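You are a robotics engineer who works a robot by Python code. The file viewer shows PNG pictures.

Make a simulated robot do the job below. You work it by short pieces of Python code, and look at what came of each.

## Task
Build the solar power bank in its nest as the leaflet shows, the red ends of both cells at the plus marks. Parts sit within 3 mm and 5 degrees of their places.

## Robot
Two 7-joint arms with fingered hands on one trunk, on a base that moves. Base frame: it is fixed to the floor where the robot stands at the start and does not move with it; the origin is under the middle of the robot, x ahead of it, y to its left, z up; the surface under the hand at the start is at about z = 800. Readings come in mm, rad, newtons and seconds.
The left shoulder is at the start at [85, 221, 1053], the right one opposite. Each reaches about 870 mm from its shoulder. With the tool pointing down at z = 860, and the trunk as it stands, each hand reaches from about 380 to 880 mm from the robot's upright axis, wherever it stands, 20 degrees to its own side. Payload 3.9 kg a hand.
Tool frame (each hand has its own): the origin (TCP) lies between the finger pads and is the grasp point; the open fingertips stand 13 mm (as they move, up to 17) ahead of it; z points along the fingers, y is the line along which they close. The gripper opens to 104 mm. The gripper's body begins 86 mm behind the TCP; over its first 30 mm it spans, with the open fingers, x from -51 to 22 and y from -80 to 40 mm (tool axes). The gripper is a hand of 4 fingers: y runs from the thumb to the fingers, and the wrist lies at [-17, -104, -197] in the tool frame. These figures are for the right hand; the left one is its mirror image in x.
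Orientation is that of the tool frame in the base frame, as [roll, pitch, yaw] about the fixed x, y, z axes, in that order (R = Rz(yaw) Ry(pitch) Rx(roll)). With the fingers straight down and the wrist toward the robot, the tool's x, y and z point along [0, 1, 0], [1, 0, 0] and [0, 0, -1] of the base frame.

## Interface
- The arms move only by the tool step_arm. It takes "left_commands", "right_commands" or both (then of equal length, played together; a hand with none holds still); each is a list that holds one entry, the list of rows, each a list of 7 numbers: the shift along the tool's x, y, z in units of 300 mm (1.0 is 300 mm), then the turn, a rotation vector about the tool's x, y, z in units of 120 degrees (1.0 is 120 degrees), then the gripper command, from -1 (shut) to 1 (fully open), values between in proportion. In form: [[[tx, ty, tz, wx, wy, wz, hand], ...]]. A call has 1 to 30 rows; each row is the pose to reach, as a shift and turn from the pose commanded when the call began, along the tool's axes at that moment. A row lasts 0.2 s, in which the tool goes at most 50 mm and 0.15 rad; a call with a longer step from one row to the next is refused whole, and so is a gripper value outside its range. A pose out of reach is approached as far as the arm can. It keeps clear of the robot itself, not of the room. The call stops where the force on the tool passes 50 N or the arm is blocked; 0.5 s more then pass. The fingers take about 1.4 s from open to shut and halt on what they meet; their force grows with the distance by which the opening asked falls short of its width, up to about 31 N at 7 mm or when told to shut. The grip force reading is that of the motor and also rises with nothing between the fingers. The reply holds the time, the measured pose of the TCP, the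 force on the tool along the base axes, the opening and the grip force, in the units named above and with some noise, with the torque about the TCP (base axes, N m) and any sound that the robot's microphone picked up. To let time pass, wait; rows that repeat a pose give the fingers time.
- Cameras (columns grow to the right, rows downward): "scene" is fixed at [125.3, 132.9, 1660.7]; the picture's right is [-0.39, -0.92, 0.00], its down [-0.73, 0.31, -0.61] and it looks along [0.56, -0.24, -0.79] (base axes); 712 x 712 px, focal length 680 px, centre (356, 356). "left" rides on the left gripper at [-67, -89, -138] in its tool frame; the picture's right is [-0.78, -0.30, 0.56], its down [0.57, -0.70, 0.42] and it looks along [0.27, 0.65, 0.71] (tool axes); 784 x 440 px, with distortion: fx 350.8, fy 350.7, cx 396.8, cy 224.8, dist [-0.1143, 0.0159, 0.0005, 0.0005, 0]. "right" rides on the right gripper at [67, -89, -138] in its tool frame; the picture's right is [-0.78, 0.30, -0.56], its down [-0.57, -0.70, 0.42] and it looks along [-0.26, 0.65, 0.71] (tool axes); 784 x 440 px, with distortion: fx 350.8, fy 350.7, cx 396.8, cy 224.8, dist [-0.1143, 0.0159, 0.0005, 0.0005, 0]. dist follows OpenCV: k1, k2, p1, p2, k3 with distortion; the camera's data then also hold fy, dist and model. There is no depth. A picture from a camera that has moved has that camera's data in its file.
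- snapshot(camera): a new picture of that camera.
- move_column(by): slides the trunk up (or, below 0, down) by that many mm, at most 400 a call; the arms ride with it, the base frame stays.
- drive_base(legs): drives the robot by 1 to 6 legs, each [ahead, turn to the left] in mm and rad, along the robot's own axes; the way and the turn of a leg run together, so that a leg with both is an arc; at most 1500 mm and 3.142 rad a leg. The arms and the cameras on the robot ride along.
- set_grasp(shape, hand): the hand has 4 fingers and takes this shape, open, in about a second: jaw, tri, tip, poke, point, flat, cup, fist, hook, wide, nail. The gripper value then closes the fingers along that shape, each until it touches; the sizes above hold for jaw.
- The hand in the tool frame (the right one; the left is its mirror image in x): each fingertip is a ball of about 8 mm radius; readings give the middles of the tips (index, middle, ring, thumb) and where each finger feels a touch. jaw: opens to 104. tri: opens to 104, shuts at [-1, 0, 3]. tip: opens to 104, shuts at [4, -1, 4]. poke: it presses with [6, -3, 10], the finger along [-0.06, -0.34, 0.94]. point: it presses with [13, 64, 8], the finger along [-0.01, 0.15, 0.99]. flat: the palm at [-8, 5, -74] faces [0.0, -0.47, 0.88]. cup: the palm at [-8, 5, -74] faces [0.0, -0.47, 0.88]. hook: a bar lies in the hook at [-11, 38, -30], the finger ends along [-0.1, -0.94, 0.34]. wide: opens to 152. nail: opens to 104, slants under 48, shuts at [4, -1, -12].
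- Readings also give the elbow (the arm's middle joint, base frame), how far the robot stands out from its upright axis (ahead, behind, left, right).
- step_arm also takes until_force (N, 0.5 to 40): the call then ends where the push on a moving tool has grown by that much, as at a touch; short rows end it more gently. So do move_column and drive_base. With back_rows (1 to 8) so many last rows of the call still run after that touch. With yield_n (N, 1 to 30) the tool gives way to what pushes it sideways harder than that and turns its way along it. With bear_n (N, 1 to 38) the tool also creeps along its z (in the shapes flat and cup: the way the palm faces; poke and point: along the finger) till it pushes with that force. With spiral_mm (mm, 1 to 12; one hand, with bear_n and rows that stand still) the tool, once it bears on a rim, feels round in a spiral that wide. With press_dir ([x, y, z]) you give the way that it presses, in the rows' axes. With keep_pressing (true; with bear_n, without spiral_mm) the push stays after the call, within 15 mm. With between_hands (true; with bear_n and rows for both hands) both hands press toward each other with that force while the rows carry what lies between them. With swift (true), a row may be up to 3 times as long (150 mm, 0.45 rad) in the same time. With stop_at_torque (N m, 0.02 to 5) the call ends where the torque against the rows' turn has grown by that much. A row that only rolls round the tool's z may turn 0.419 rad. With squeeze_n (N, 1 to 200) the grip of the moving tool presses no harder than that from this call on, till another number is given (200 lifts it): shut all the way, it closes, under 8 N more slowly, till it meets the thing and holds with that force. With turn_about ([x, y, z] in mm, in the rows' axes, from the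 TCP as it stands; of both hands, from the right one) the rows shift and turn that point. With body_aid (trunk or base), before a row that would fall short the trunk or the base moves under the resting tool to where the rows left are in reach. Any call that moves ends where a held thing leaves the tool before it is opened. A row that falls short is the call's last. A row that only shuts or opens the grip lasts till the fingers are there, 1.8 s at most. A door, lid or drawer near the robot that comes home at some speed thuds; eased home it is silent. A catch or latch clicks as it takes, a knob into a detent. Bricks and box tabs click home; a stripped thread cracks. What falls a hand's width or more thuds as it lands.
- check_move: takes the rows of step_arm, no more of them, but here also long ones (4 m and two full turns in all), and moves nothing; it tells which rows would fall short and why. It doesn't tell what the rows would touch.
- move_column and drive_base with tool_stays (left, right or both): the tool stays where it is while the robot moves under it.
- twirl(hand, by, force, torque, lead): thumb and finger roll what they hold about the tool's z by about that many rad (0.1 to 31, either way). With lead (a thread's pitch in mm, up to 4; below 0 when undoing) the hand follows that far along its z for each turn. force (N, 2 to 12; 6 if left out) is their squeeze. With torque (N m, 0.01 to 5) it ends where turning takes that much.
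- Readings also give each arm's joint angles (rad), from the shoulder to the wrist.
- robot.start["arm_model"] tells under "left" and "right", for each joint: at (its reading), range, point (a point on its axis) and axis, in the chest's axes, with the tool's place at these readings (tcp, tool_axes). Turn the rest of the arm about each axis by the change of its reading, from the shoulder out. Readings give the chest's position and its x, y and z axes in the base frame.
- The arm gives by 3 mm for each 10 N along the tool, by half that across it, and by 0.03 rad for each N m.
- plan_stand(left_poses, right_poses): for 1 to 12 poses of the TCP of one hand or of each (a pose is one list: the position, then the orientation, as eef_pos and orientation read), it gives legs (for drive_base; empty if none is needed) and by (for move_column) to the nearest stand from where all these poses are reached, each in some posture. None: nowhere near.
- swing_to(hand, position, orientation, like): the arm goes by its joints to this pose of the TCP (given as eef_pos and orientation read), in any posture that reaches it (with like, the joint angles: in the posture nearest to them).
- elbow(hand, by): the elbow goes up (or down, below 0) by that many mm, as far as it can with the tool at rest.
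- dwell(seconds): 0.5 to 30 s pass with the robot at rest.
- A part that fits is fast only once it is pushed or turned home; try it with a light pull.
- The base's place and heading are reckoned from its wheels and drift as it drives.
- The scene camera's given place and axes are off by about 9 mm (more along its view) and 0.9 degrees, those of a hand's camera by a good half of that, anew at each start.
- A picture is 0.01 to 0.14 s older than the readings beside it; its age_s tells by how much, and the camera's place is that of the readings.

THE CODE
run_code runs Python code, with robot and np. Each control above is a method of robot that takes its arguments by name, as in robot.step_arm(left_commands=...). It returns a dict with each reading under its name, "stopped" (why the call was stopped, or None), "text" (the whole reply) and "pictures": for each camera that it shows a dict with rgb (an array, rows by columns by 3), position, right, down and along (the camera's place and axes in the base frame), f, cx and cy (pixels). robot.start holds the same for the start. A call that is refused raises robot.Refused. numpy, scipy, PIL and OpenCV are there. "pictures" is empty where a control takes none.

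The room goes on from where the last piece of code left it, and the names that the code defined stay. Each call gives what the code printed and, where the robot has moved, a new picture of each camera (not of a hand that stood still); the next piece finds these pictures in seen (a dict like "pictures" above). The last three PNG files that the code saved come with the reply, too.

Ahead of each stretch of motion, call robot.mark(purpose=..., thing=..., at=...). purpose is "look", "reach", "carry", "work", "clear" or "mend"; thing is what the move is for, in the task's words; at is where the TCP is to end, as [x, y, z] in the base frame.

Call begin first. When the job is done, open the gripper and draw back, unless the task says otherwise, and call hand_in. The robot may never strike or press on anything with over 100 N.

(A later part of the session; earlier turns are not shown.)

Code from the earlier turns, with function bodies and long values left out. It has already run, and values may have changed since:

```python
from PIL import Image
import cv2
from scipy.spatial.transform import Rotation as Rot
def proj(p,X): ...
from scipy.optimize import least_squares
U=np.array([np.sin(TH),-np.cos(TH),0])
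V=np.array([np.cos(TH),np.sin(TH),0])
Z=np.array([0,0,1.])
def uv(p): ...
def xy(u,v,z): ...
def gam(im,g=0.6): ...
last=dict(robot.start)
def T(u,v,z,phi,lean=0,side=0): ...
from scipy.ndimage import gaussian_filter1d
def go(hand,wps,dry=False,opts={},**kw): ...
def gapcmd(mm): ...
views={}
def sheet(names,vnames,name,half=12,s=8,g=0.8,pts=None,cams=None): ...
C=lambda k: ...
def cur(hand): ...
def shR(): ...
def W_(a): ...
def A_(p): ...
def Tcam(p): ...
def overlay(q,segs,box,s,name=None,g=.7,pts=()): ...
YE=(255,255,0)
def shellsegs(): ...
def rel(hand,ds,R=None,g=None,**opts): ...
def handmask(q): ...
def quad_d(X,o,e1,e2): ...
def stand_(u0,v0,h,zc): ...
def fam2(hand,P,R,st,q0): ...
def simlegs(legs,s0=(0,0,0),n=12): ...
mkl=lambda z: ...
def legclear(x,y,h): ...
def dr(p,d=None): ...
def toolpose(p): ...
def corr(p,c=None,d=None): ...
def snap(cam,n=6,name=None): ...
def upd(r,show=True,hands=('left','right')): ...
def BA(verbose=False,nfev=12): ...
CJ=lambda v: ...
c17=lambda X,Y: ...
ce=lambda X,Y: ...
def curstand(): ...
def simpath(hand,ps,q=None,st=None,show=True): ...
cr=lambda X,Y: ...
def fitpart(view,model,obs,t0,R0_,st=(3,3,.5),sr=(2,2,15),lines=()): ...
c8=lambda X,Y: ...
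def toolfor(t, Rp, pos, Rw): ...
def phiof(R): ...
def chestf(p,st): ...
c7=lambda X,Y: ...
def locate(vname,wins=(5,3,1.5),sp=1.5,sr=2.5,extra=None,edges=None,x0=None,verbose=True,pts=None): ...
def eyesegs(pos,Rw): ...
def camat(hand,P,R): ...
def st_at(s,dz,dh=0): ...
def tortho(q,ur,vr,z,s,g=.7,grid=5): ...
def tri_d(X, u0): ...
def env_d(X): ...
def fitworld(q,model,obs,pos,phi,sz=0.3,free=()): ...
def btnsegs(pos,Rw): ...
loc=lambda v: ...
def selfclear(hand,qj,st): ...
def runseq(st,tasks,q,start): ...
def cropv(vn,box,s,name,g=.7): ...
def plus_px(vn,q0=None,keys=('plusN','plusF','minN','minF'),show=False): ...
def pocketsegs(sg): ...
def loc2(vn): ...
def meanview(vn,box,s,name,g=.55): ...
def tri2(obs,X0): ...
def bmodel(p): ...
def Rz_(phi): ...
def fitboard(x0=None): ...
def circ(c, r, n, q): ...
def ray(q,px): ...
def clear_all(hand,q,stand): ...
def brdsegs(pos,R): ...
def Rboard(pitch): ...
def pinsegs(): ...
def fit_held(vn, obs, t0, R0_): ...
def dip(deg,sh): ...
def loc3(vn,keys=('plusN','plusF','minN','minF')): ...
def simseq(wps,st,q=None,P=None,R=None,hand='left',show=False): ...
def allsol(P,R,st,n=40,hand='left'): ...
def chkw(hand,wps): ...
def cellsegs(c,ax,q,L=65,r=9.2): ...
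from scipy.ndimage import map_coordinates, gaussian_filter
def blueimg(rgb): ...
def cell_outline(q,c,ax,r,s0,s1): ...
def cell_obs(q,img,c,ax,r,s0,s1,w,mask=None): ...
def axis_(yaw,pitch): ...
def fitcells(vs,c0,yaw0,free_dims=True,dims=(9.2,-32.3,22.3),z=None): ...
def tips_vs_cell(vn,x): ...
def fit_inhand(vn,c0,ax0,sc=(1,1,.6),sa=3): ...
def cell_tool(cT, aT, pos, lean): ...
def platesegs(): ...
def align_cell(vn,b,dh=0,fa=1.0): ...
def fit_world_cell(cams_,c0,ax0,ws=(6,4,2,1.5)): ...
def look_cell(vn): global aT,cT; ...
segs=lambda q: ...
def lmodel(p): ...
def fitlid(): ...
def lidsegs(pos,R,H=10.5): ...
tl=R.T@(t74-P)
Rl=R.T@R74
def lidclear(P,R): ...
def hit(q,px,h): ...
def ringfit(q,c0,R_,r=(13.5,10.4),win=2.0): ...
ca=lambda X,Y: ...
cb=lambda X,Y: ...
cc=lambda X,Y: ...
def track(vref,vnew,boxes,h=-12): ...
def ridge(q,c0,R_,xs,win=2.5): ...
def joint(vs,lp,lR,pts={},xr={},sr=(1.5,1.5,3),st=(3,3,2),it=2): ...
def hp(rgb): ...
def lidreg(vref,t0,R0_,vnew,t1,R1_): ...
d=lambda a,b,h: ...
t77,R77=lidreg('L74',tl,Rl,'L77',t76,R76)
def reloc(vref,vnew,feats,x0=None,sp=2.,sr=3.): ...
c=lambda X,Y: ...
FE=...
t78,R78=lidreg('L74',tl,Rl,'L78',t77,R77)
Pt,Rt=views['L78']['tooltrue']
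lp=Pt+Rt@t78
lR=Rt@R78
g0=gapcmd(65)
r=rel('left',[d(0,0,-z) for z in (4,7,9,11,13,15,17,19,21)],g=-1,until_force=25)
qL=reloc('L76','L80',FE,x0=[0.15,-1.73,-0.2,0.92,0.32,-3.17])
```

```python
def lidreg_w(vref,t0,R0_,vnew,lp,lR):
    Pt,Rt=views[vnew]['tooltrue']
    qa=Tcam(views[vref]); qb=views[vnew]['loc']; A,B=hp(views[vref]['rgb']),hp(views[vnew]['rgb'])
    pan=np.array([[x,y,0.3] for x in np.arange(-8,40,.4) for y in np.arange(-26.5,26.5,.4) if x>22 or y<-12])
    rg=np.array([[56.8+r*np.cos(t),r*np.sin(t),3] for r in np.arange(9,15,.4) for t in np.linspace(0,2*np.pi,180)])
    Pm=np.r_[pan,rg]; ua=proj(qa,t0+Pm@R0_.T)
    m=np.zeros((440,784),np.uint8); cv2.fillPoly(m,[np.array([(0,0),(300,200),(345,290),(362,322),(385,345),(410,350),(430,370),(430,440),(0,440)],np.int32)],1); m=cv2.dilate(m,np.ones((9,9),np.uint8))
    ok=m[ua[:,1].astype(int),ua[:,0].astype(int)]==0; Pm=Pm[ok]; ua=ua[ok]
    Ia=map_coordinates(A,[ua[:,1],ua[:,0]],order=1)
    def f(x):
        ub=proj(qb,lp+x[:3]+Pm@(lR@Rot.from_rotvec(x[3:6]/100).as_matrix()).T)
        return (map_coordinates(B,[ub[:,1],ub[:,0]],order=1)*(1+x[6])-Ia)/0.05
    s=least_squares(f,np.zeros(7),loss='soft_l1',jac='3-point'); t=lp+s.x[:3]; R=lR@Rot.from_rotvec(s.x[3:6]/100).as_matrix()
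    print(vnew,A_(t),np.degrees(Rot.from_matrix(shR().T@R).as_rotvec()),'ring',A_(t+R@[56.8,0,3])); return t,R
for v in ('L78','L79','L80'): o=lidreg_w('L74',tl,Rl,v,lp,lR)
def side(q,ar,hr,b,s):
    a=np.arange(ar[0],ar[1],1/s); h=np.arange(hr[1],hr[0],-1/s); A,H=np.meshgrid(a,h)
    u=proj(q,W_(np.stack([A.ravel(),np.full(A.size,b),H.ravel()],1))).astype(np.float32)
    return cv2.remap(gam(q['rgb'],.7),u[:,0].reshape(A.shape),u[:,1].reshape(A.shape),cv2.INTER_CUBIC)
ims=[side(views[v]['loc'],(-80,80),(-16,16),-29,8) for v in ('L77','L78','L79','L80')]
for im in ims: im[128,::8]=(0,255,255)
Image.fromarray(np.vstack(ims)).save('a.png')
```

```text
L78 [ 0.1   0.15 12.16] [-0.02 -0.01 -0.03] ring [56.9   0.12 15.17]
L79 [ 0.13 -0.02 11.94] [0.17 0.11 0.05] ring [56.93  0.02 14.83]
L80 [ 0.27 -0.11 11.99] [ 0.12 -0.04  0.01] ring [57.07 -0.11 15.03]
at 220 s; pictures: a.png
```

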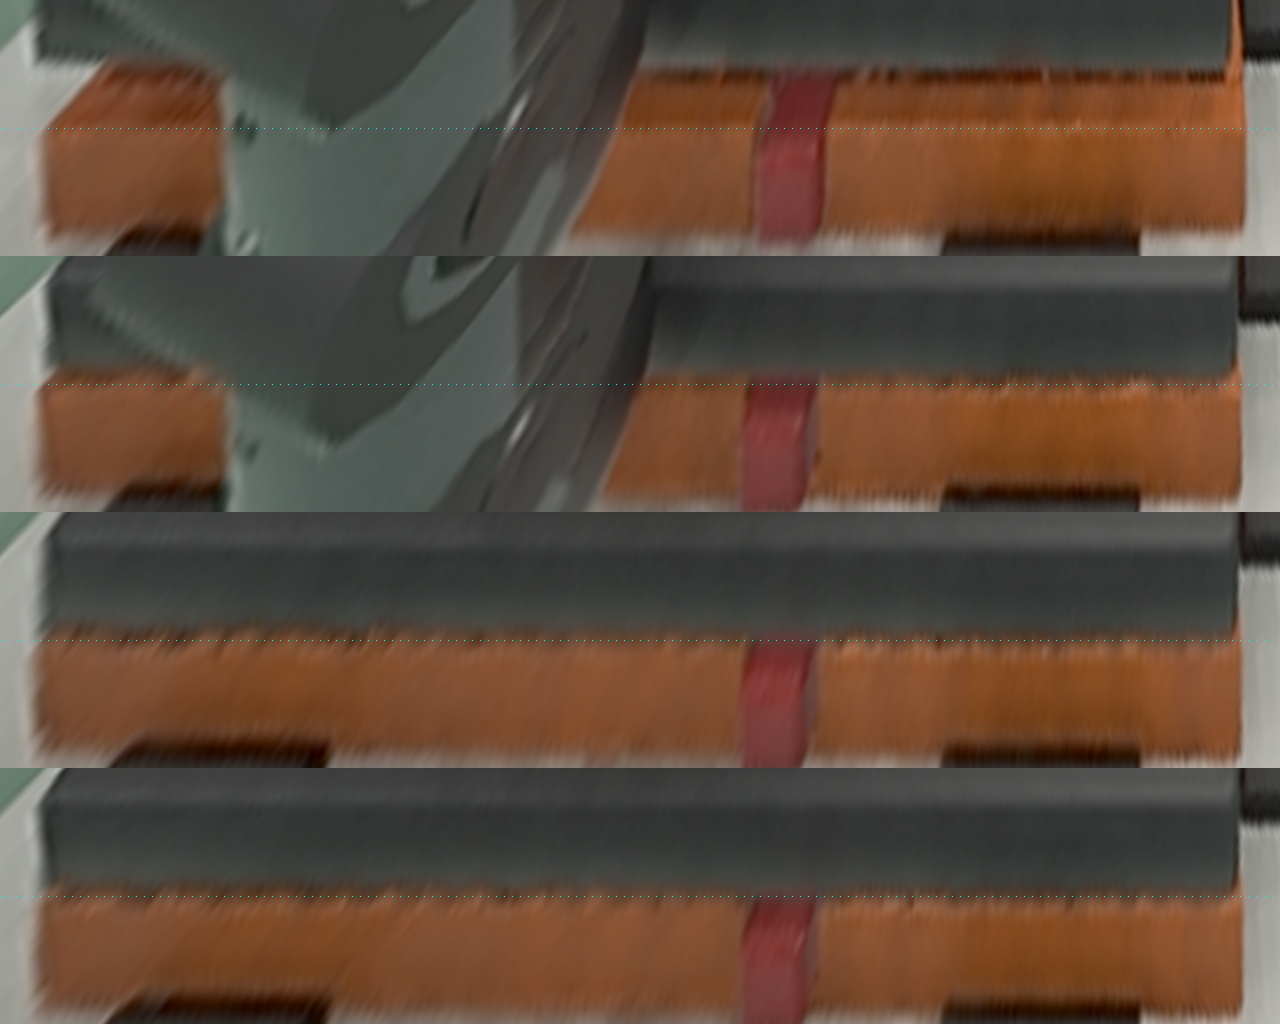

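```python
cw=xy(20,447,810)
ok=[]
for k,v in views.items():
    try: qq=C(k) if v.get('cam')!='scene' else v
    except Exception as e: continue
    rel_=(cw-qq['position'])
    if rel_@qq['along']<50: continue
    ang=np.degrees(np.arccos(rel_@qq['along']/np.linalg.norm(rel_)))
    p=proj(qq,cw)[0]; Hh,Ww=v['rgb'].shape[:2]
    if ang<62 and 10<p[0]<Ww-10 and 10<p[1]<Hh-10 and not handmask(qq)[int(p[1]),int(p[0])]:
        ok.append((round(float(np.linalg.norm(rel_))),k,p.round(0).tolist(),uv(qq['position']).round(0).tolist(),v.get('stand')))
for o in sorted(ok)[:30]: print(o)
```

```text
(147, 'L51', [705.0, 196.0], [61.0, 507.0, 938.0], 3)
(147, 'L52', [709.0, 188.0], [63.0, 509.0, 936.0], 3)
(163, 'L50', [707.0, 213.0], [64.0, 509.0, 954.0], 3)
(170, 'L53', [713.0, 219.0], [67.0, 508.0, 961.0], 3)
(176, 'L3', [375.0, 420.0], [125.0, 458.0, 951.0], None)
(194, 'L2', [404.0, 426.0], [123.0, 463.0, 973.0], None)
(239, 'L1', [468.0, 427.0], [114.0, 442.0, 1029.0], None)
(339, 'L16', [583.0, 287.0], [-88.0, 432.0, 1132.0], None)
(379, 'L0', [619.0, 367.0], [-2.0, 409.0, 1187.0], None)
(714, 'R26', [160.0, 34.0], [562.0, 333.0, 1261.0], 3)
(714, 'R27', [161.0, 34.0], [561.0, 333.0, 1262.0], 3)
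(714, 'R28', [161.0, 34.0], [561.0, 333.0, 1262.0], 3)
(714, 'R29', [161.0, 34.0], [561.0, 332.0, 1262.0], 3)
(714, 'R30', [161.0, 34.0], [561.0, 333.0, 1262.0], 3)
(714, 'R31', [161.0, 34.0], [562.0, 332.0, 1262.0], 3)
(726, 'R25', [160.0, 43.0], [561.0, 333.0, 1280.0], 3)
(727, 'R23', [160.0, 44.0], [561.0, 334.0, 1281.0], 3)
(728, 'R24', [161.0, 43.0], [562.0, 332.0, 1282.0], 3)
(814, 'R15', [132.0, 59.0], [609.0, 359.0, 1365.0], 1)
(901, 'S0', [253.0, 602.0], [-78.0, 165.0, 1661.0], None)
(901, 'S1', [253.0, 602.0], [-78.0, 165.0, 1661.0], None)
(901, 'S10', [253.0, 602.0], [-78.0, 165.0, 1661.0], 3)
(901, 'S11', [253.0, 602.0], [-78.0, 165.0, 1661.0], 3)
(901, 'S12', [253.0, 602.0], [-78.0, 165.0, 1661.0], 3)
(901, 'S13', [253.0, 602.0], [-78.0, 165.0, 1661.0], 3)
(901, 'S14', [253.0, 602.0], [-78.0, 165.0, 1661.0], 3)
(901, 'S2', [253.0, 602.0], [-78.0, 165.0, 1661.0], None)
(901, 'S3', [253.0, 602.0], [-78.0, 165.0, 1661.0], None)
(901, 'S4', [253.0, 602.0], [-78.0, 165.0, 1661.0], None)
(901, 'S5', [253.0, 602.0], [-78.0, 165.0, 1661.0], 2)
at 220 s; pictures: none, as the robot has not moved
```

```python
vs=['L51','L50','L53','L3','L2','L1','L16','R31']
cs={v:(views[v]['loc'] if (v=='R31' and 'loc' in views[v]) else C(v)) for v in vs}
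ims=[tortho(cs[v],(0,42),(426,468),810,8) for v in vs]
Image.fromarray(np.vstack([np.hstack(ims[:4]),np.hstack(ims[4:])])).save('a.png')
org=sheet(['c'],['L51','L3'],'b.png',half=34,s=9,g=0.7,pts={'c':cw},cams=cs)
overlay(C('L79'),[],(490,0,590,70),11,'c.png')
```

```text
at 220 s; pictures: a.png, b.png, c.png
```

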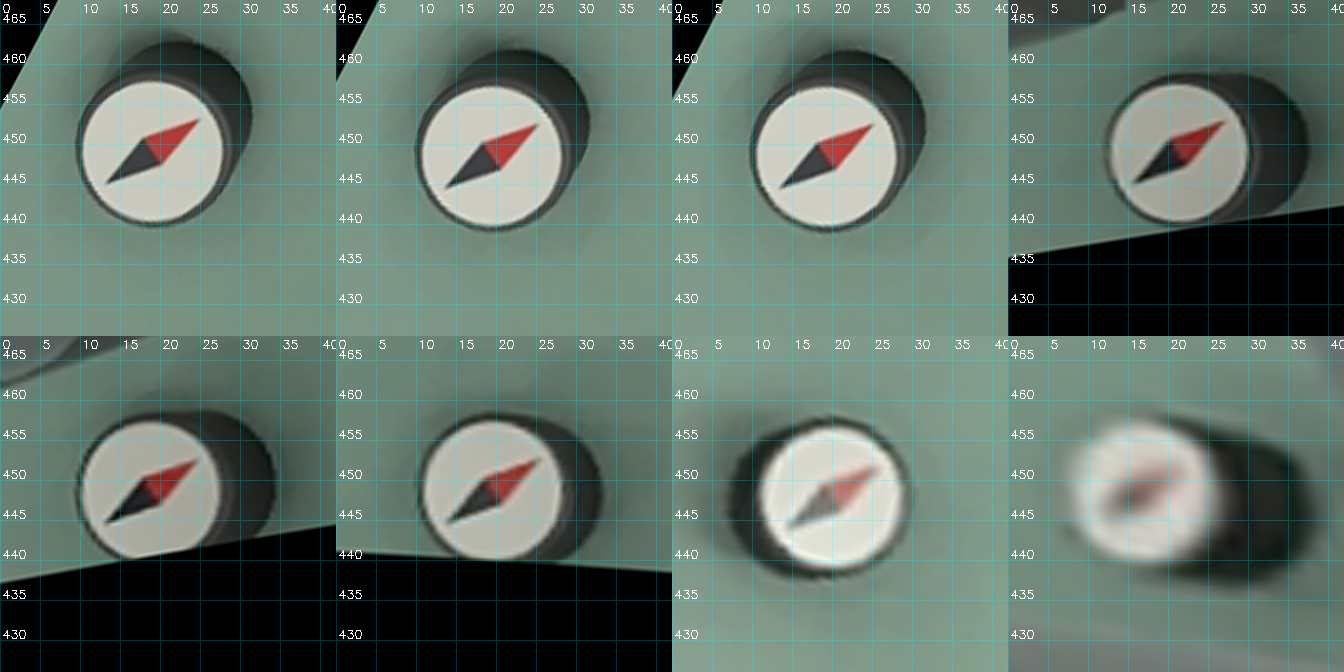

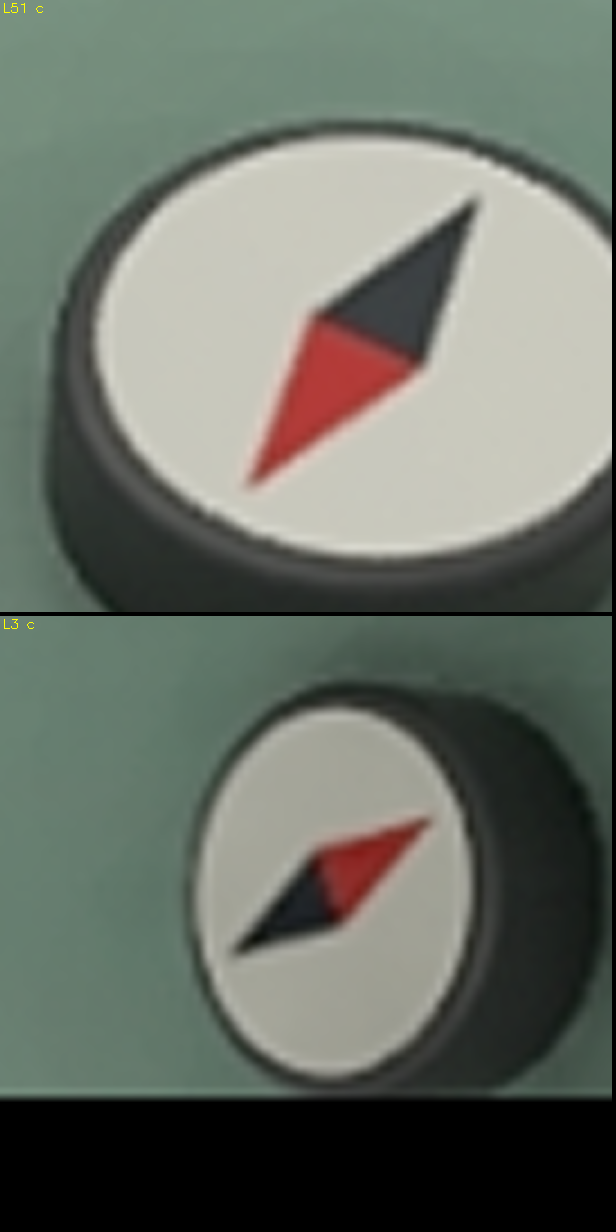

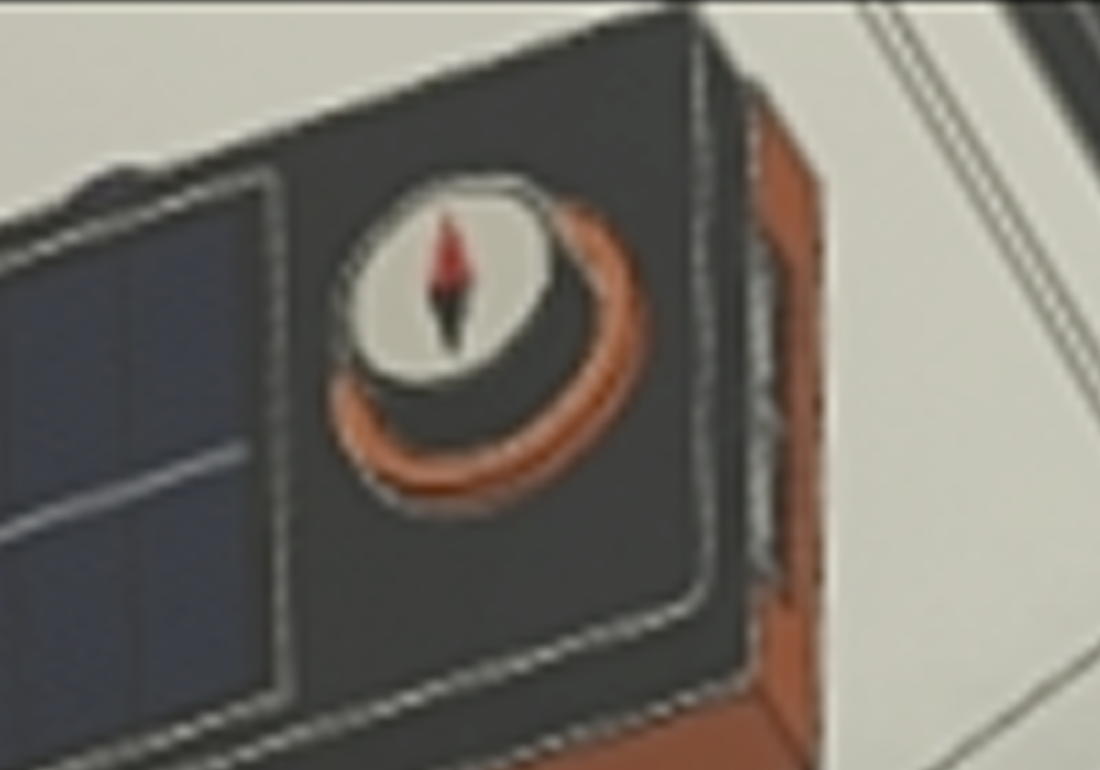

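```python
st=curstand(); print(st)
P,R=cur('left')
for php in (-165,-145,-125,-105,-85,-65):
    print('pick',php)
    w1=[T(392,494,872,-3),T(300,480,885,php*0.35),T(120,455,880,php*0.85),T(19,449,850,php,2)]
    q1,P1,R1=simseq(w1+[T(19,449,813,php,2)],st)
    q2,P2,R2=simseq([T(19,449,850,php,2),T(150,460,880,php+15,2),T(400,490,880,php+50,2),T(454,493,870,php+55.6,2),T(454,493,850,php+55.6,2)],st,q1,P1,R1)
    print('   ',go('left',w1,dry=True,smooth=0.5) is None)
```

```text
(np.float64(146.9943533819992), np.float64(-138.7508524367177), np.float64(-14.174460399568463), np.float64(1263.6))
pick -165
  n 25 clear (75, 'box', 'thumb') err 0.3 self 47 jmargin 0.0 3 q [-0.2   1.68 -0.64  2.2   1.93 -1.01 -2.05]
  n 14 clear (64, 'box', 'thumb') err 0.0 self 102 jmargin 0.18 3 q [ 0.52  0.72 -0.94  1.89  1.03 -0.91 -0.31]
24 rows; every row is in reach
    False
pick -145
  n 22 clear (86, 'box', 'thumb') err 2.2 self 47 jmargin 0.0 2 q [ 1.49  1.72 -2.53  2.14  2.44 -0.6  -2.25]
  n 14 clear (72, 'box', 'thumb') err 0.1 self 52 jmargin 0.0 2 q [ 1.94  0.42 -2.43  1.88  2.86  0.38 -0.59]
22 rows; every row is in reach
    False
pick -125
  n 20 clear (89, 'leaflet', 'fing') err 0.3 self 43 jmargin 0.0 3 q [-0.47  1.82 -0.8   1.99 -0.35  0.57  0.55]
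  n 14 clear (78, 'leaflet', 'fing') err 0.3 self 59 jmargin 0.0 6 q [ 0.1   0.27 -0.37  1.83 -2.75  1.13  3.  ]
19 rows; every row is in reach
    False
pick -105
  n 17 clear (90, 'box', 'fing') err 31.4 self 34 jmargin 0.0 0 q [-1.15  2.3  -0.14  2.06 -2.17 -0.52  3.  ]
  n 14 clear (94, 'leaflet', 'fing') err 161.8 self 83 jmargin 0.0 0 q [-1.15  2.57  0.51  2.21 -0.1  -0.29  2.36]
17 rows; left hand would fall short: row 13 (row 13: the arm can't take that pose from this posture; short by 17.0 mm and 0.087 rad; another posture of the arm reaches the last pose; with body_aid the robot looks for a place from which the rows are in reach)
    False
pick -85
  n 15 clear (81, 'box', 'fing') err 18.5 self 26 jmargin 0.0 0 q [-1.15  2.07 -0.16  2.06 -2.02 -0.45  3.  ]
  n 14 clear (78, 'box', 'fing') err 163.9 self 62 jmargin 0.0 0 q [-1.15  2.57  0.55  2.32  0.06 -0.53  2.53]
14 rows; left hand would fall short: row 12, 14 (row 12: joint 7 at its end (1 is at the shoulder); short by 36.0 mm and 0.087 rad; another posture of the arm reaches the last pose; with body_aid the robot looks for a place from which the rows are in reach)
    False
pick -65
  n 13 clear (62, 'box', 'fing') err 17.5 self 12 jmargin 0.0 0 q [-1.12  0.43  0.21  2.4   1.1  -0.82 -0.91]
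  n 14 clear (63, 'box', 'fing') err 14.2 self 16 jmargin 0.0 0 q [ 0.36  0.28 -1.05  1.74 -0.24 -1.67  1.56]
12 rows; left hand would fall short: row 7, 8, 9, 10, 11, 12 (row 7: joint 4 at its end (1 is at the shoulder); short by 26.0 mm and 0.087 rad; another posture of the arm reaches the last pose; with body_aid the robot looks for a place from which the rows are in reach)
    False
at 220 s; pictures: scene
```

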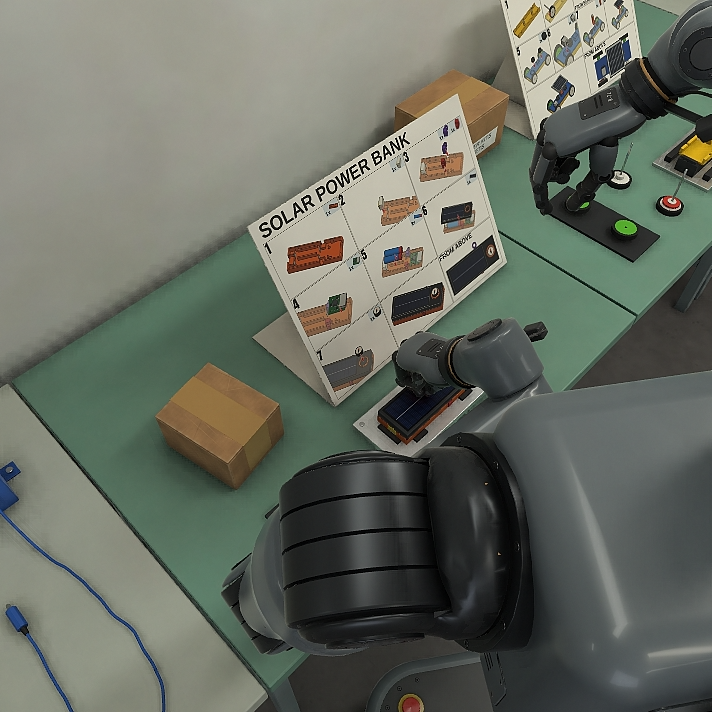

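```python
for php in (-170,-160,-150,-140):
    print('pick',php)
    w1=[T(394,494,872,-5),T(375,488,878,-70),T(290,485,875,-115),T(190,480,870,max(-150,php)),T(70,462,860,php,1),T(19,449,845,php,2)]
    q1,P1,R1=simseq(w1+[T(19,449,813,php,2)],st)
    q2,P2,R2=simseq([T(19,449,840,php,2),T(80,465,862,php+3,2),T(200,482,870,max(php+12,-145),2),T(370,492,880,php+45,2),T(454,493,872,php+55.6,2),T(454,493,850,php+55.6,2)],st,q1,P1,R1)
    go('left',w1,dry=True,smooth=0.5)
```

```text
pick -170
  n 27 clear (47, 'box', 'thumb') err 0.1 self 47 jmargin 0.19 3 q [ 0.34  1.74 -1.22  2.22  1.96 -0.96 -2.12]
  n 14 clear (47, 'box', 'thumb') err 0.0 self 112 jmargin 0.22 3 q [ 0.81  0.87 -1.25  1.88  1.24 -0.69 -0.31]
27 rows; every row is in reach
pick -160
  n 27 clear (49, 'box', 'thumb') err 0.1 self 47 jmargin 0.19 3 q [ 0.31  1.77 -1.21  2.21  2.07 -0.86 -2.09]
  n 14 clear (48, 'box', 'thumb') err 0.0 self 113 jmargin 0.21 3 q [ 0.73  0.87 -1.23  1.92  0.98 -0.68 -0.  ]
26 rows; every row is in reach
pick -150
  n 27 clear (50, 'box', 'thumb') err 0.1 self 47 jmargin 0.19 3 q [ 0.28  1.81 -1.21  2.21  2.18 -0.76 -2.07]
  n 14 clear (50, 'box', 'thumb') err 0.1 self 112 jmargin 0.2 3 q [ 0.64  0.84 -1.19  1.95  0.73 -0.73  0.26]
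26 rows; every row is in reach
pick -140
  n 26 clear (53, 'box', 'thumb') err 0.1 self 47 jmargin 0.16 3 q [ 0.26  1.84 -1.22  2.2   2.3  -0.66 -2.07]
  n 14 clear (55, 'box', 'thumb') err 0.1 self 108 jmargin 0.16 3 q [ 0.54  0.8  -1.13  1.97  0.52 -0.82  0.48]
25 rows; every row is in reach
at 220 s; pictures: scene
```

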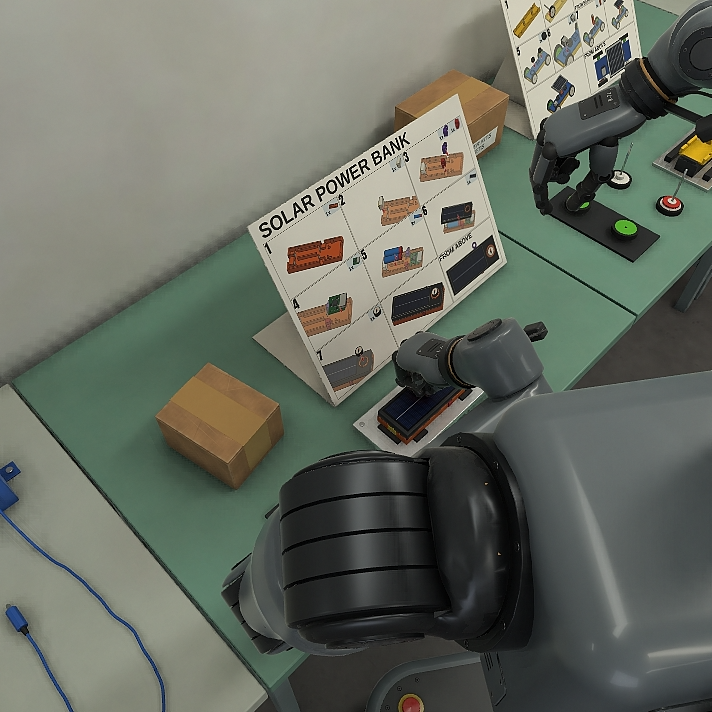

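```python
php=-145.6
robot.mark(purpose='reach',thing='compass',at=[round(float(x)) for x in xy(19,449,814)])
g1=gapcmd(36)
w1=[T(394,494,872,-5)+(-1,),T(375,488,878,-70)+(-1,),T(290,485,875,-115)+(g1,),T(190,480,870,php),T(70,462,858,php,1),T(19,449,840,php,2)]
r=go('left',w1,smooth=0.5)
snap('left',6,'L81'); snap('right',8,'R32')
overlay(C('L81'),[(YE,[xy(19.3+10*np.cos(t),448.7+10*np.sin(t),810) for t in np.linspace(0,6.29,30)])],(320,220,520,420),5,'a.png')
overlay(C('R32'),[],(180,160,320,330),7,'b.png',g=0.6)
```

```text
t 225.8 stopped: None
left xyz [428.2 143.5 843.6] uvz [ 23.42 451.   843.6 ] phi -145.8 zaxis [-0.02 -0.02 -1.  ] F [-0.3, 0.2, 0.4] gap 34.4 gf 0.1
  > left joints allow a turn about the tool's z of: [1.745, -0.698]
   cam-derived uvz [ 17.81 449.76 844.86] shell [-379.32  -42.6    19.33] phi -145.54 [-0.0244, -0.0185, -0.9995] tips [[-8.4, 25.0, 3.8], [10.3, 25.7, 4.0], [30.8, -7.1, -54.4], [-1.0, -25.8, 3.3]] q [0.202, 1.93, -1.096, 2.283, 2.293, -0.74, -2.061]
at 226 s; pictures: scene, left, a.png, b.png
```

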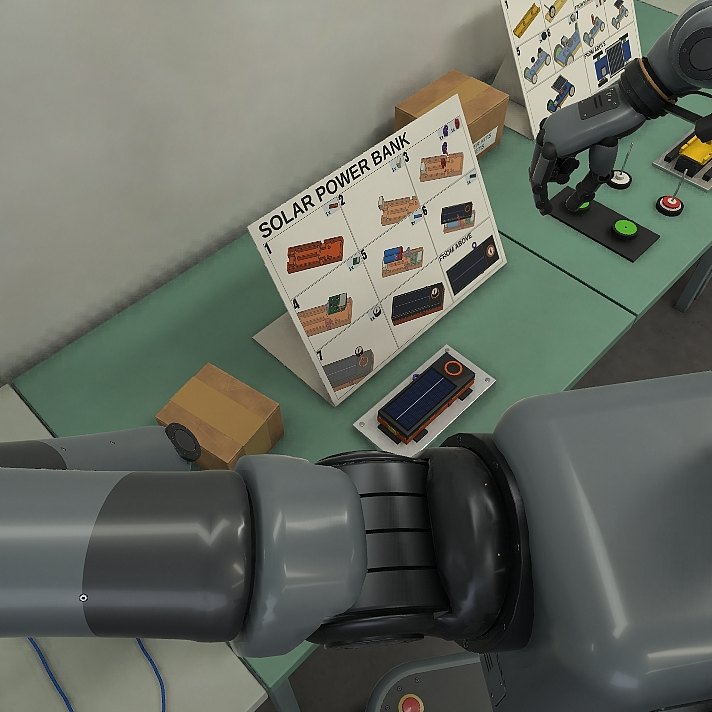

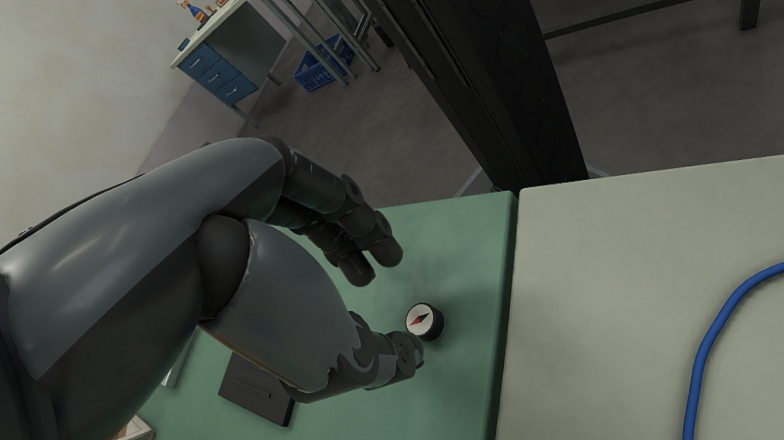

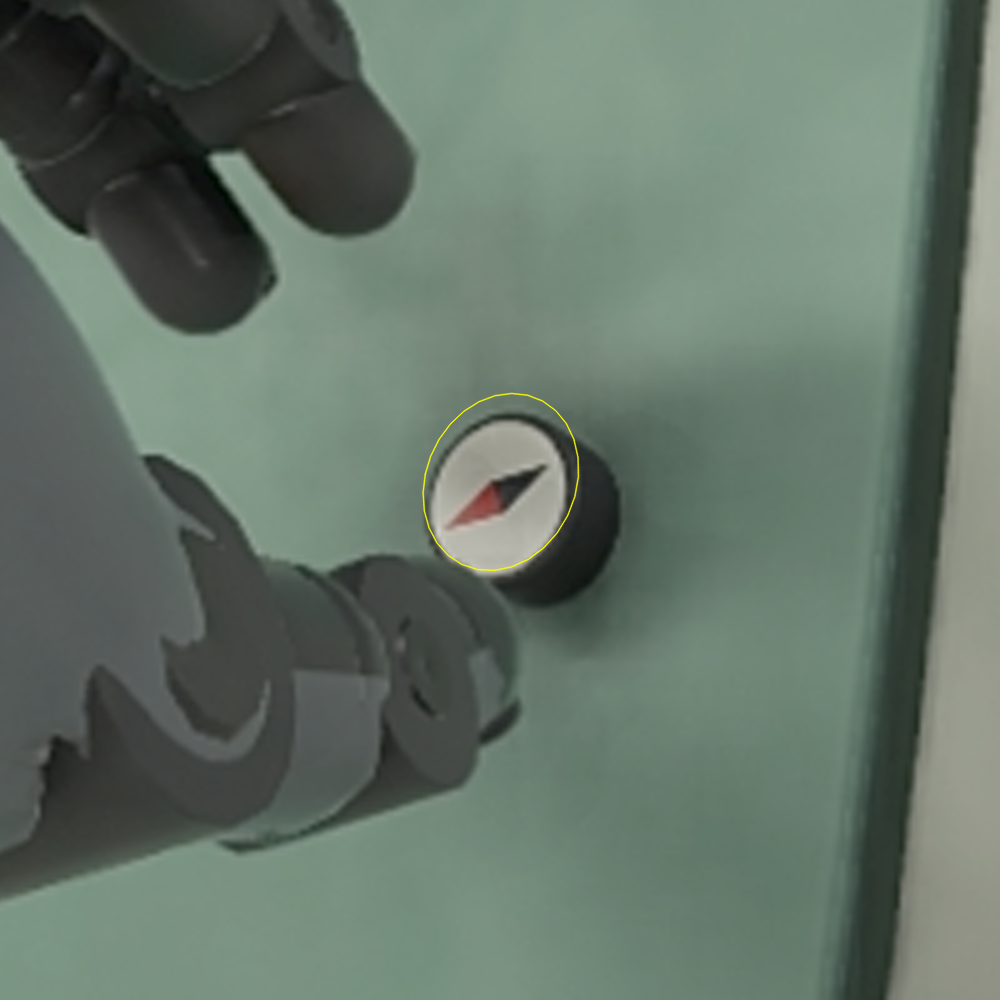

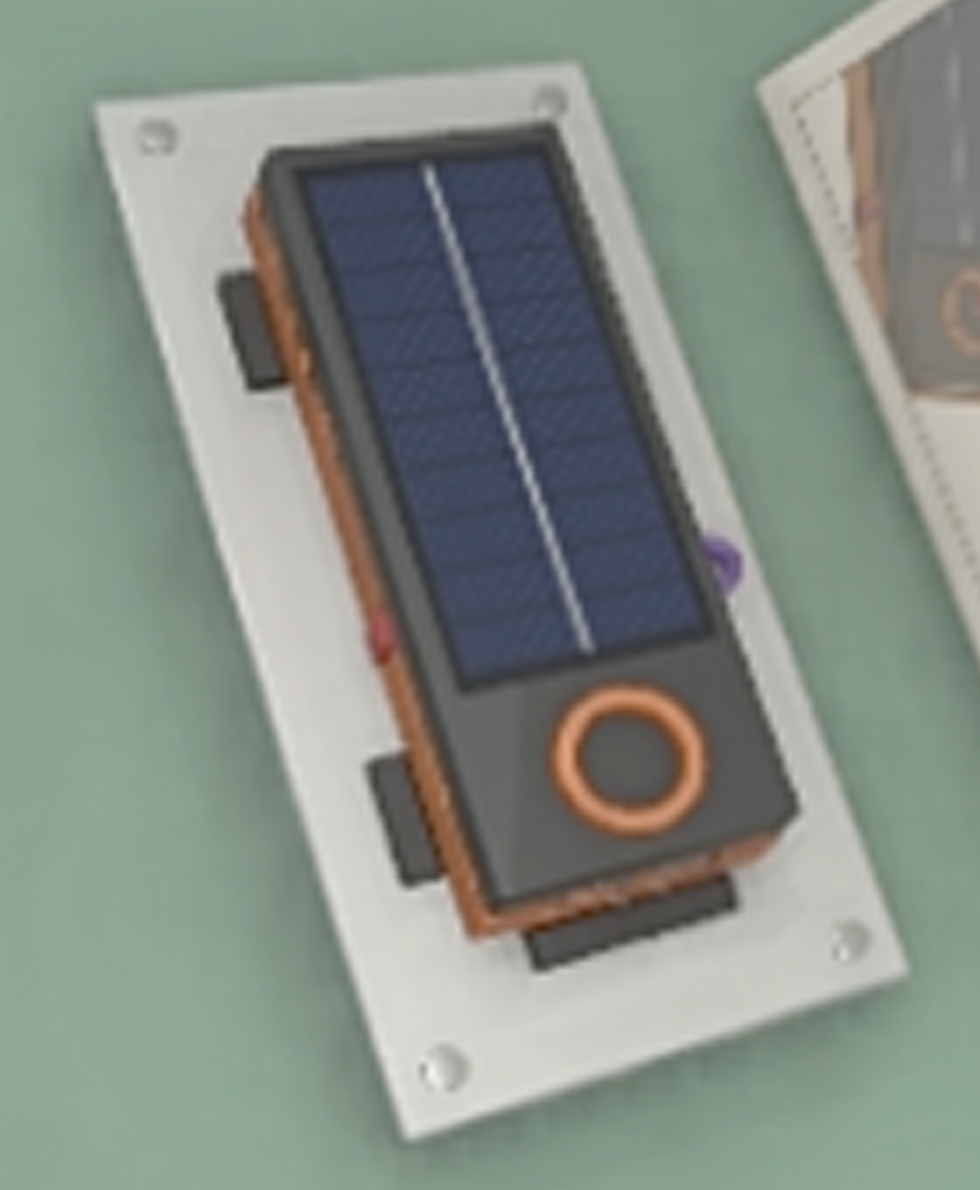

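```python
def discpts(q,c0,R_,r=8.85,win=4):
    img=q['rgb'].astype(np.float32).mean(2); out=[]
    for t in np.linspace(0,2*np.pi,49)[:-1]:
        dd=R_@np.array([np.cos(t),np.sin(t),0]); u=proj(q,c0+r*dd)[0]; n=proj(q,c0+(r-.3)*dd)[0]-u; n/=np.linalg.norm(n)
        tt=np.arange(-win-1.5,win+1.51,.25); pp=u+tt[:,None]*n
        pr=map_coordinates(img,[pp[:,1],pp[:,0]],order=1); gq=gaussian_filter1d(pr,2.0,order=1)*4
        j=int(np.argmax(np.where(np.abs(tt)<=win,gq,-1e9)))
        if gq[j]<25 or not(gq[j]>=gq[j-1] and gq[j]>=gq[j+1]): continue
        o=0.5*(gq[j-1]-gq[j+1])/(gq[j-1]-2*gq[j]+gq[j+1]-1e-9); out.append((t,n,u+(tt[j]+o*.25)*n))
    return out
def discfit(q,c0,R_,r=8.85,sz=0.01,sr=0.5,stilt=0.01,wins=(4,2,1.5),tag=''):
    z0=c0.copy(); r0=r; Rr=R_.copy(); x=np.zeros(6)
    for w in wins:
        E=discpts(q,c0,R_,r,w); th=np.array([e[0] for e in E]); N=np.array([e[1] for e in E]); D=np.array([e[2] for e in E])
        def f(x):
            Rx=Rr@Rot.from_rotvec([x[4],x[5],0]).as_matrix(); X=z0+Rr@x[:3]+(r0+x[3])*np.c_[np.cos(th),np.sin(th),0*th]@Rx.T
            return np.r_[((proj(q,X)-D)*N).sum(1)/0.3,x[2]/sz,x[3]/sr,x[4:]/np.radians(stilt)]
        s=least_squares(f,x,loss='soft_l1'); x=s.x; c0=z0+Rr@x[:3]; r=r0+x[3]; R_=Rr@Rot.from_rotvec([x[4],x[5],0]).as_matrix()
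    print(tag,'n',len(E),'r %.2f'%r,'tilt',np.degrees(x[4:]),'rms',np.sqrt(np.mean(s.fun**2)).round(2),end=' '); return c0,R_,r
def needle(q,c0,R_):
    s=8; a=np.arange(-8,8,1/s); A,B=np.meshgrid(a,a); u=proj(q,c0+np.c_[A.ravel(),B.ravel(),0*A.ravel()]@R_.T)
    im=np.stack([map_coordinates(q['rgb'][...,k].astype(np.float32),[u[:,1],u[:,0]],order=1) for k in range(3)],1)
    inn=(A.ravel()**2+B.ravel()**2)<7.6**2; wh=np.percentile(im[inn,1],70); w=np.clip((wh-im[:,1])/wh-0.15,0,0.4)*inn
    X=np.c_[A.ravel(),B.ravel()]; m=(w[:,None]*X).sum(0)/w.sum(); M=((X-m).T*w)@(X-m); e=np.linalg.eigh(M)[1][:,1]
    red=np.clip(im[:,0]-im[:,1]-20,0,None)*inn; e*=np.sign((red@X)@e); return R_@np.r_[e,0]
RT=np.array([U,V,Z]).T
for v in ('L51','L50','L53','L3','L1','L16','L81'):
    c0=xy(19.3,448.7,810) if v!='L81' else xy(20.3,450,810)
    cc_,R_c,rr=discfit(C(v),c0,RT,tag=v,wins=(6,3,1.5)); e=needle(C(v),cc_,R_c); print(uv(cc_),'needle %.1f'%np.degrees(np.arctan2(-e@U,e@V)))
cw=cc_
P,R=cur('left'); print(uv(P),uv(toolpose(views['L81'])[0]),last['chest position'])
```

```text
L51 n 48 r 8.71 tilt [ 0. -0.] rms 0.33 [ 19.01 449.11 810.  ] needle -55.5
L50 n 48 r 8.66 tilt [ 0. -0.] rms 0.31 [ 19.39 448.53 810.  ] needle -55.5
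L53 n 48 r 8.67 tilt [0. 0.] rms 0.37 [ 19.24 448.49 810.  ] needle -55.5
L3 n 48 r 8.53 tilt [-0. -0.] rms 0.38 [ 21.34 448.98 810.  ] needle -55.6
L1 n 48 r 8.57 tilt [ 0. -0.] rms 0.49 [ 19.57 448.7  810.  ] needle -55.6
L16 n 48 r 8.63 tilt [ 0. -0.] rms 0.35 [ 19.88 447.86 810.  ] needle -55.5
L81 n 48 r 8.60 tilt [-0.  0.] rms 0.56 [ 19.05 450.61 810.  ] needle -56.0
[ 17.81 449.76 844.86] [ 17.81 449.76 844.86] [150.2, -139.0, 1263.9]
at 226 s; pictures: none, as the robot has not moved
```

```python
P,R=cur('left')
Rt_=T(0,0,0,php,2)[1]
tgt=cw-Rt_@np.array([1.0,0.2,0]); tgt[2]=P[2]; dxy=tgt-P; print(uv(tgt),dxy)
r=rel('left',[dxy*.6+[0,0,-12],dxy+[0,0,-22],dxy+[0,0,-26]],R=Rt_,g=g1)
snap('left',6,'L82')
c2,R_c,rr=discfit(C('L82'),cw,RT,r=8.65,wins=(6,3,1.5)); P,R=cur('left'); print(uv(c2),'in tool',R.T@(c2-P))
c3,R_c,rr=discfit(C('L82'),c2,RT,r=8.65,sz=3,sr=.03,wins=(3,1.5)); print(uv(c3),'in tool',R.T@(c3-P))
overlay(C('L82'),[(YE,[c2+10*np.array([np.cos(t),np.sin(t),0]) for t in np.linspace(0,6.29,30)])],(320,220,520,420),5,'a.png')
```

```text
[ 18.11 450.21 844.86] [ 0.53 -0.12  0.  ]
t 226.7 stopped: None
left xyz [426.6 144.6 816.9] uvz [ 21.81 449.91 816.9 ] phi -145.8 zaxis [-0.02 -0.03 -1.  ] F [-0.5, 0.8, -0.2] gap 34.4 gf 0.1
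  > left joints allow a turn about the tool's z of: [2.443, -0.524]
   cam-derived uvz [ 18.63 448.45 815.54] shell [-378.49  -43.91   -9.98] phi -145.51 [-0.0207, -0.0314, -0.9993] tips [[-8.4, 25.0, 3.8], [10.3, 25.7, 4.0], [30.8, -7.1, -54.4], [-1.0, -25.8, 3.3]] q [0.18, 1.838, -1.117, 2.215, 2.241, -0.723, -2.066]
 n 48 r 8.52 tilt [-0.  0.] rms 0.31 [ 19.45 450.26 810.  ] in tool [ 1.7  -1.23  5.5 ]
 n 48 r 8.65 tilt [-0.  0.] rms 0.32 [ 21.02 449.77 808.08] in tool [ 2.71 -0.01  7.46]
at 227 s; pictures: scene, left, a.png
```

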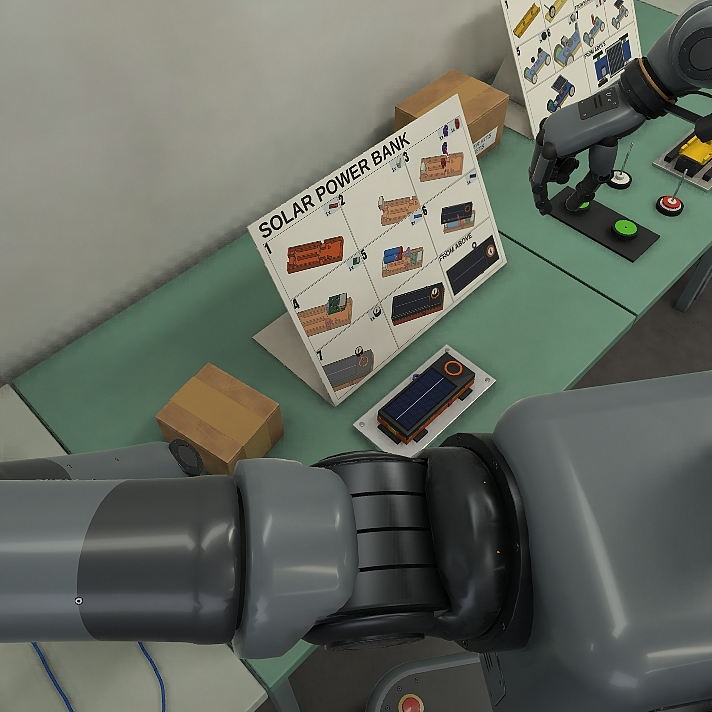

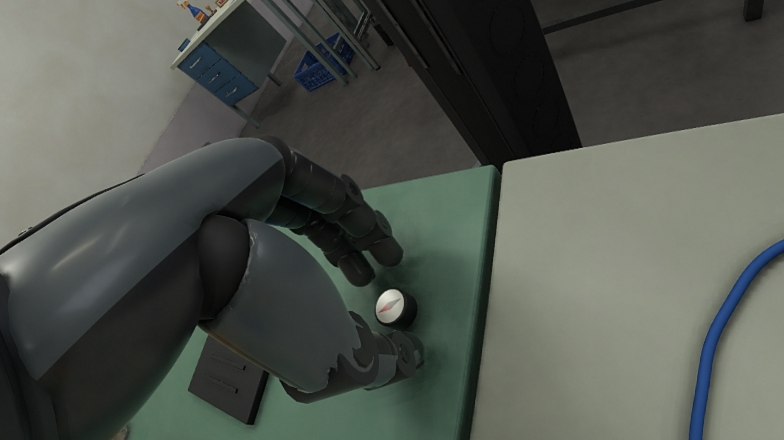

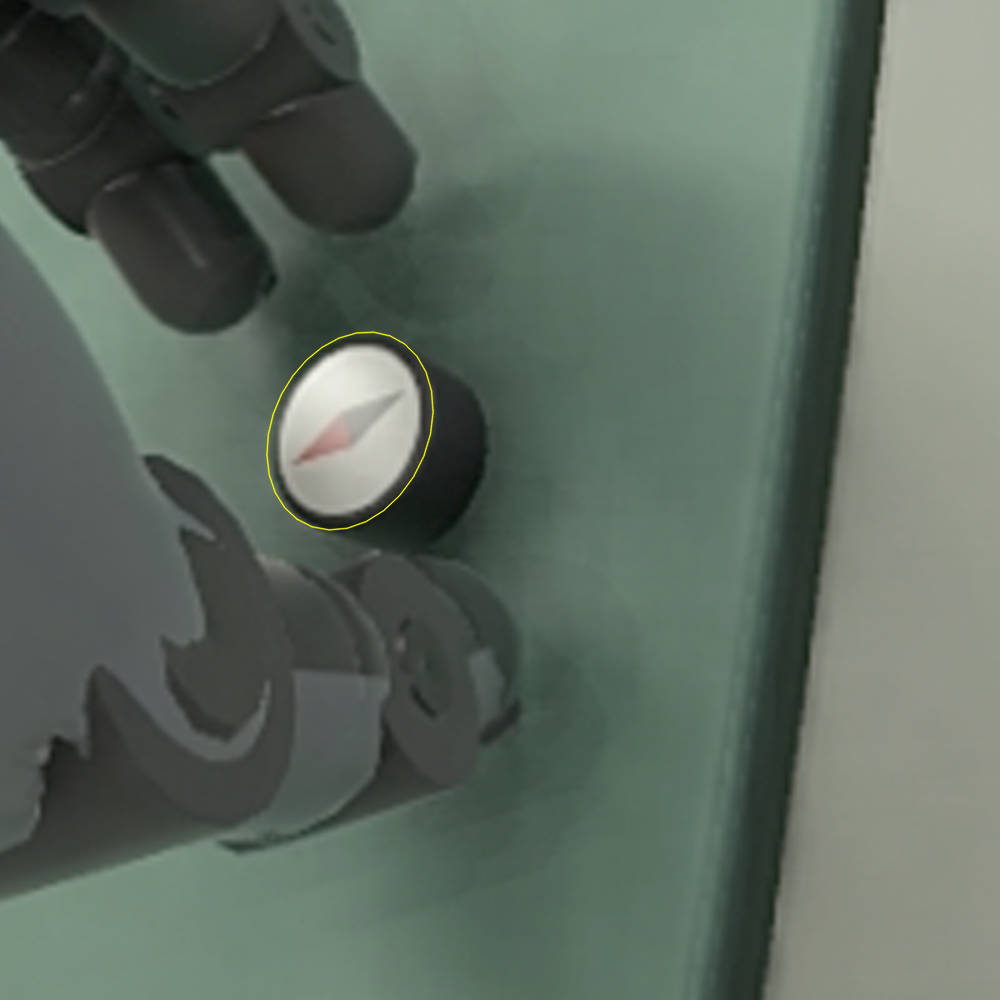

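```python
P,R=cur('left'); dxy=R@np.array([1.0,-0.6,0]); dxy[2]=0
r=rel('left',[dxy+[0,0,-z] for z in (1.5,3,4.5,6,7)],g=g1,until_force=2)
snap('left',6,'L83')
c2,R_c,rr=discfit(C('L83'),c2,RT,r=8.6,wins=(6,3,1.5)); P,R=cur('left'); print(uv(c2),'in tool',R.T@(c2-P))
overlay(C('L83'),[(YE,[c2+10*np.array([np.cos(t),np.sin(t),0]) for t in np.linspace(0,6.29,30)])],(320,220,520,420),5,'a.png')
```

```text
t 227.9 stopped: stopped in row 4 (left hand): the force on the tool changed by as much as was asked; the commanded pose now lies on the row's line, as far along as the tool got
left xyz [428.9 145.1 814.4] uvz [ 22.19 452.24 814.4 ] phi -145.8 zaxis [-0.02 -0.03 -1.  ] F [0.0, 0.5, 0.3] gap 35.2 gf 0.1
  > left_touch: [-, -, -, [-4.2, -31.2, 12.4]]
  > left joints allow a turn about the tool's z of: [2.443, -0.524]
  > stopped in row 4 (left hand): the force on the tool changed by as much as was asked; the commanded pose now lies on the row's line, as far along as the tool got
   cam-derived uvz [ 17.72 449.25 814.66] shell [-379.4   -43.11  -10.87] phi -145.55 [-0.0186, -0.0288, -0.9994] tips [[-8.4, 25.0, 3.8], [10.3, 25.7, 4.0], [30.8, -7.1, -54.4], [-0.2, -26.7, 3.2]] q [0.178, 1.829, -1.117, 2.21, 2.232, -0.723, -2.061]
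 n 48 r 8.63 tilt [-0.  0.] rms 0.37 [ 19.56 449.19 810.  ] in tool [1.48 0.93 4.69]
at 228 s; pictures: scene, a.png
```

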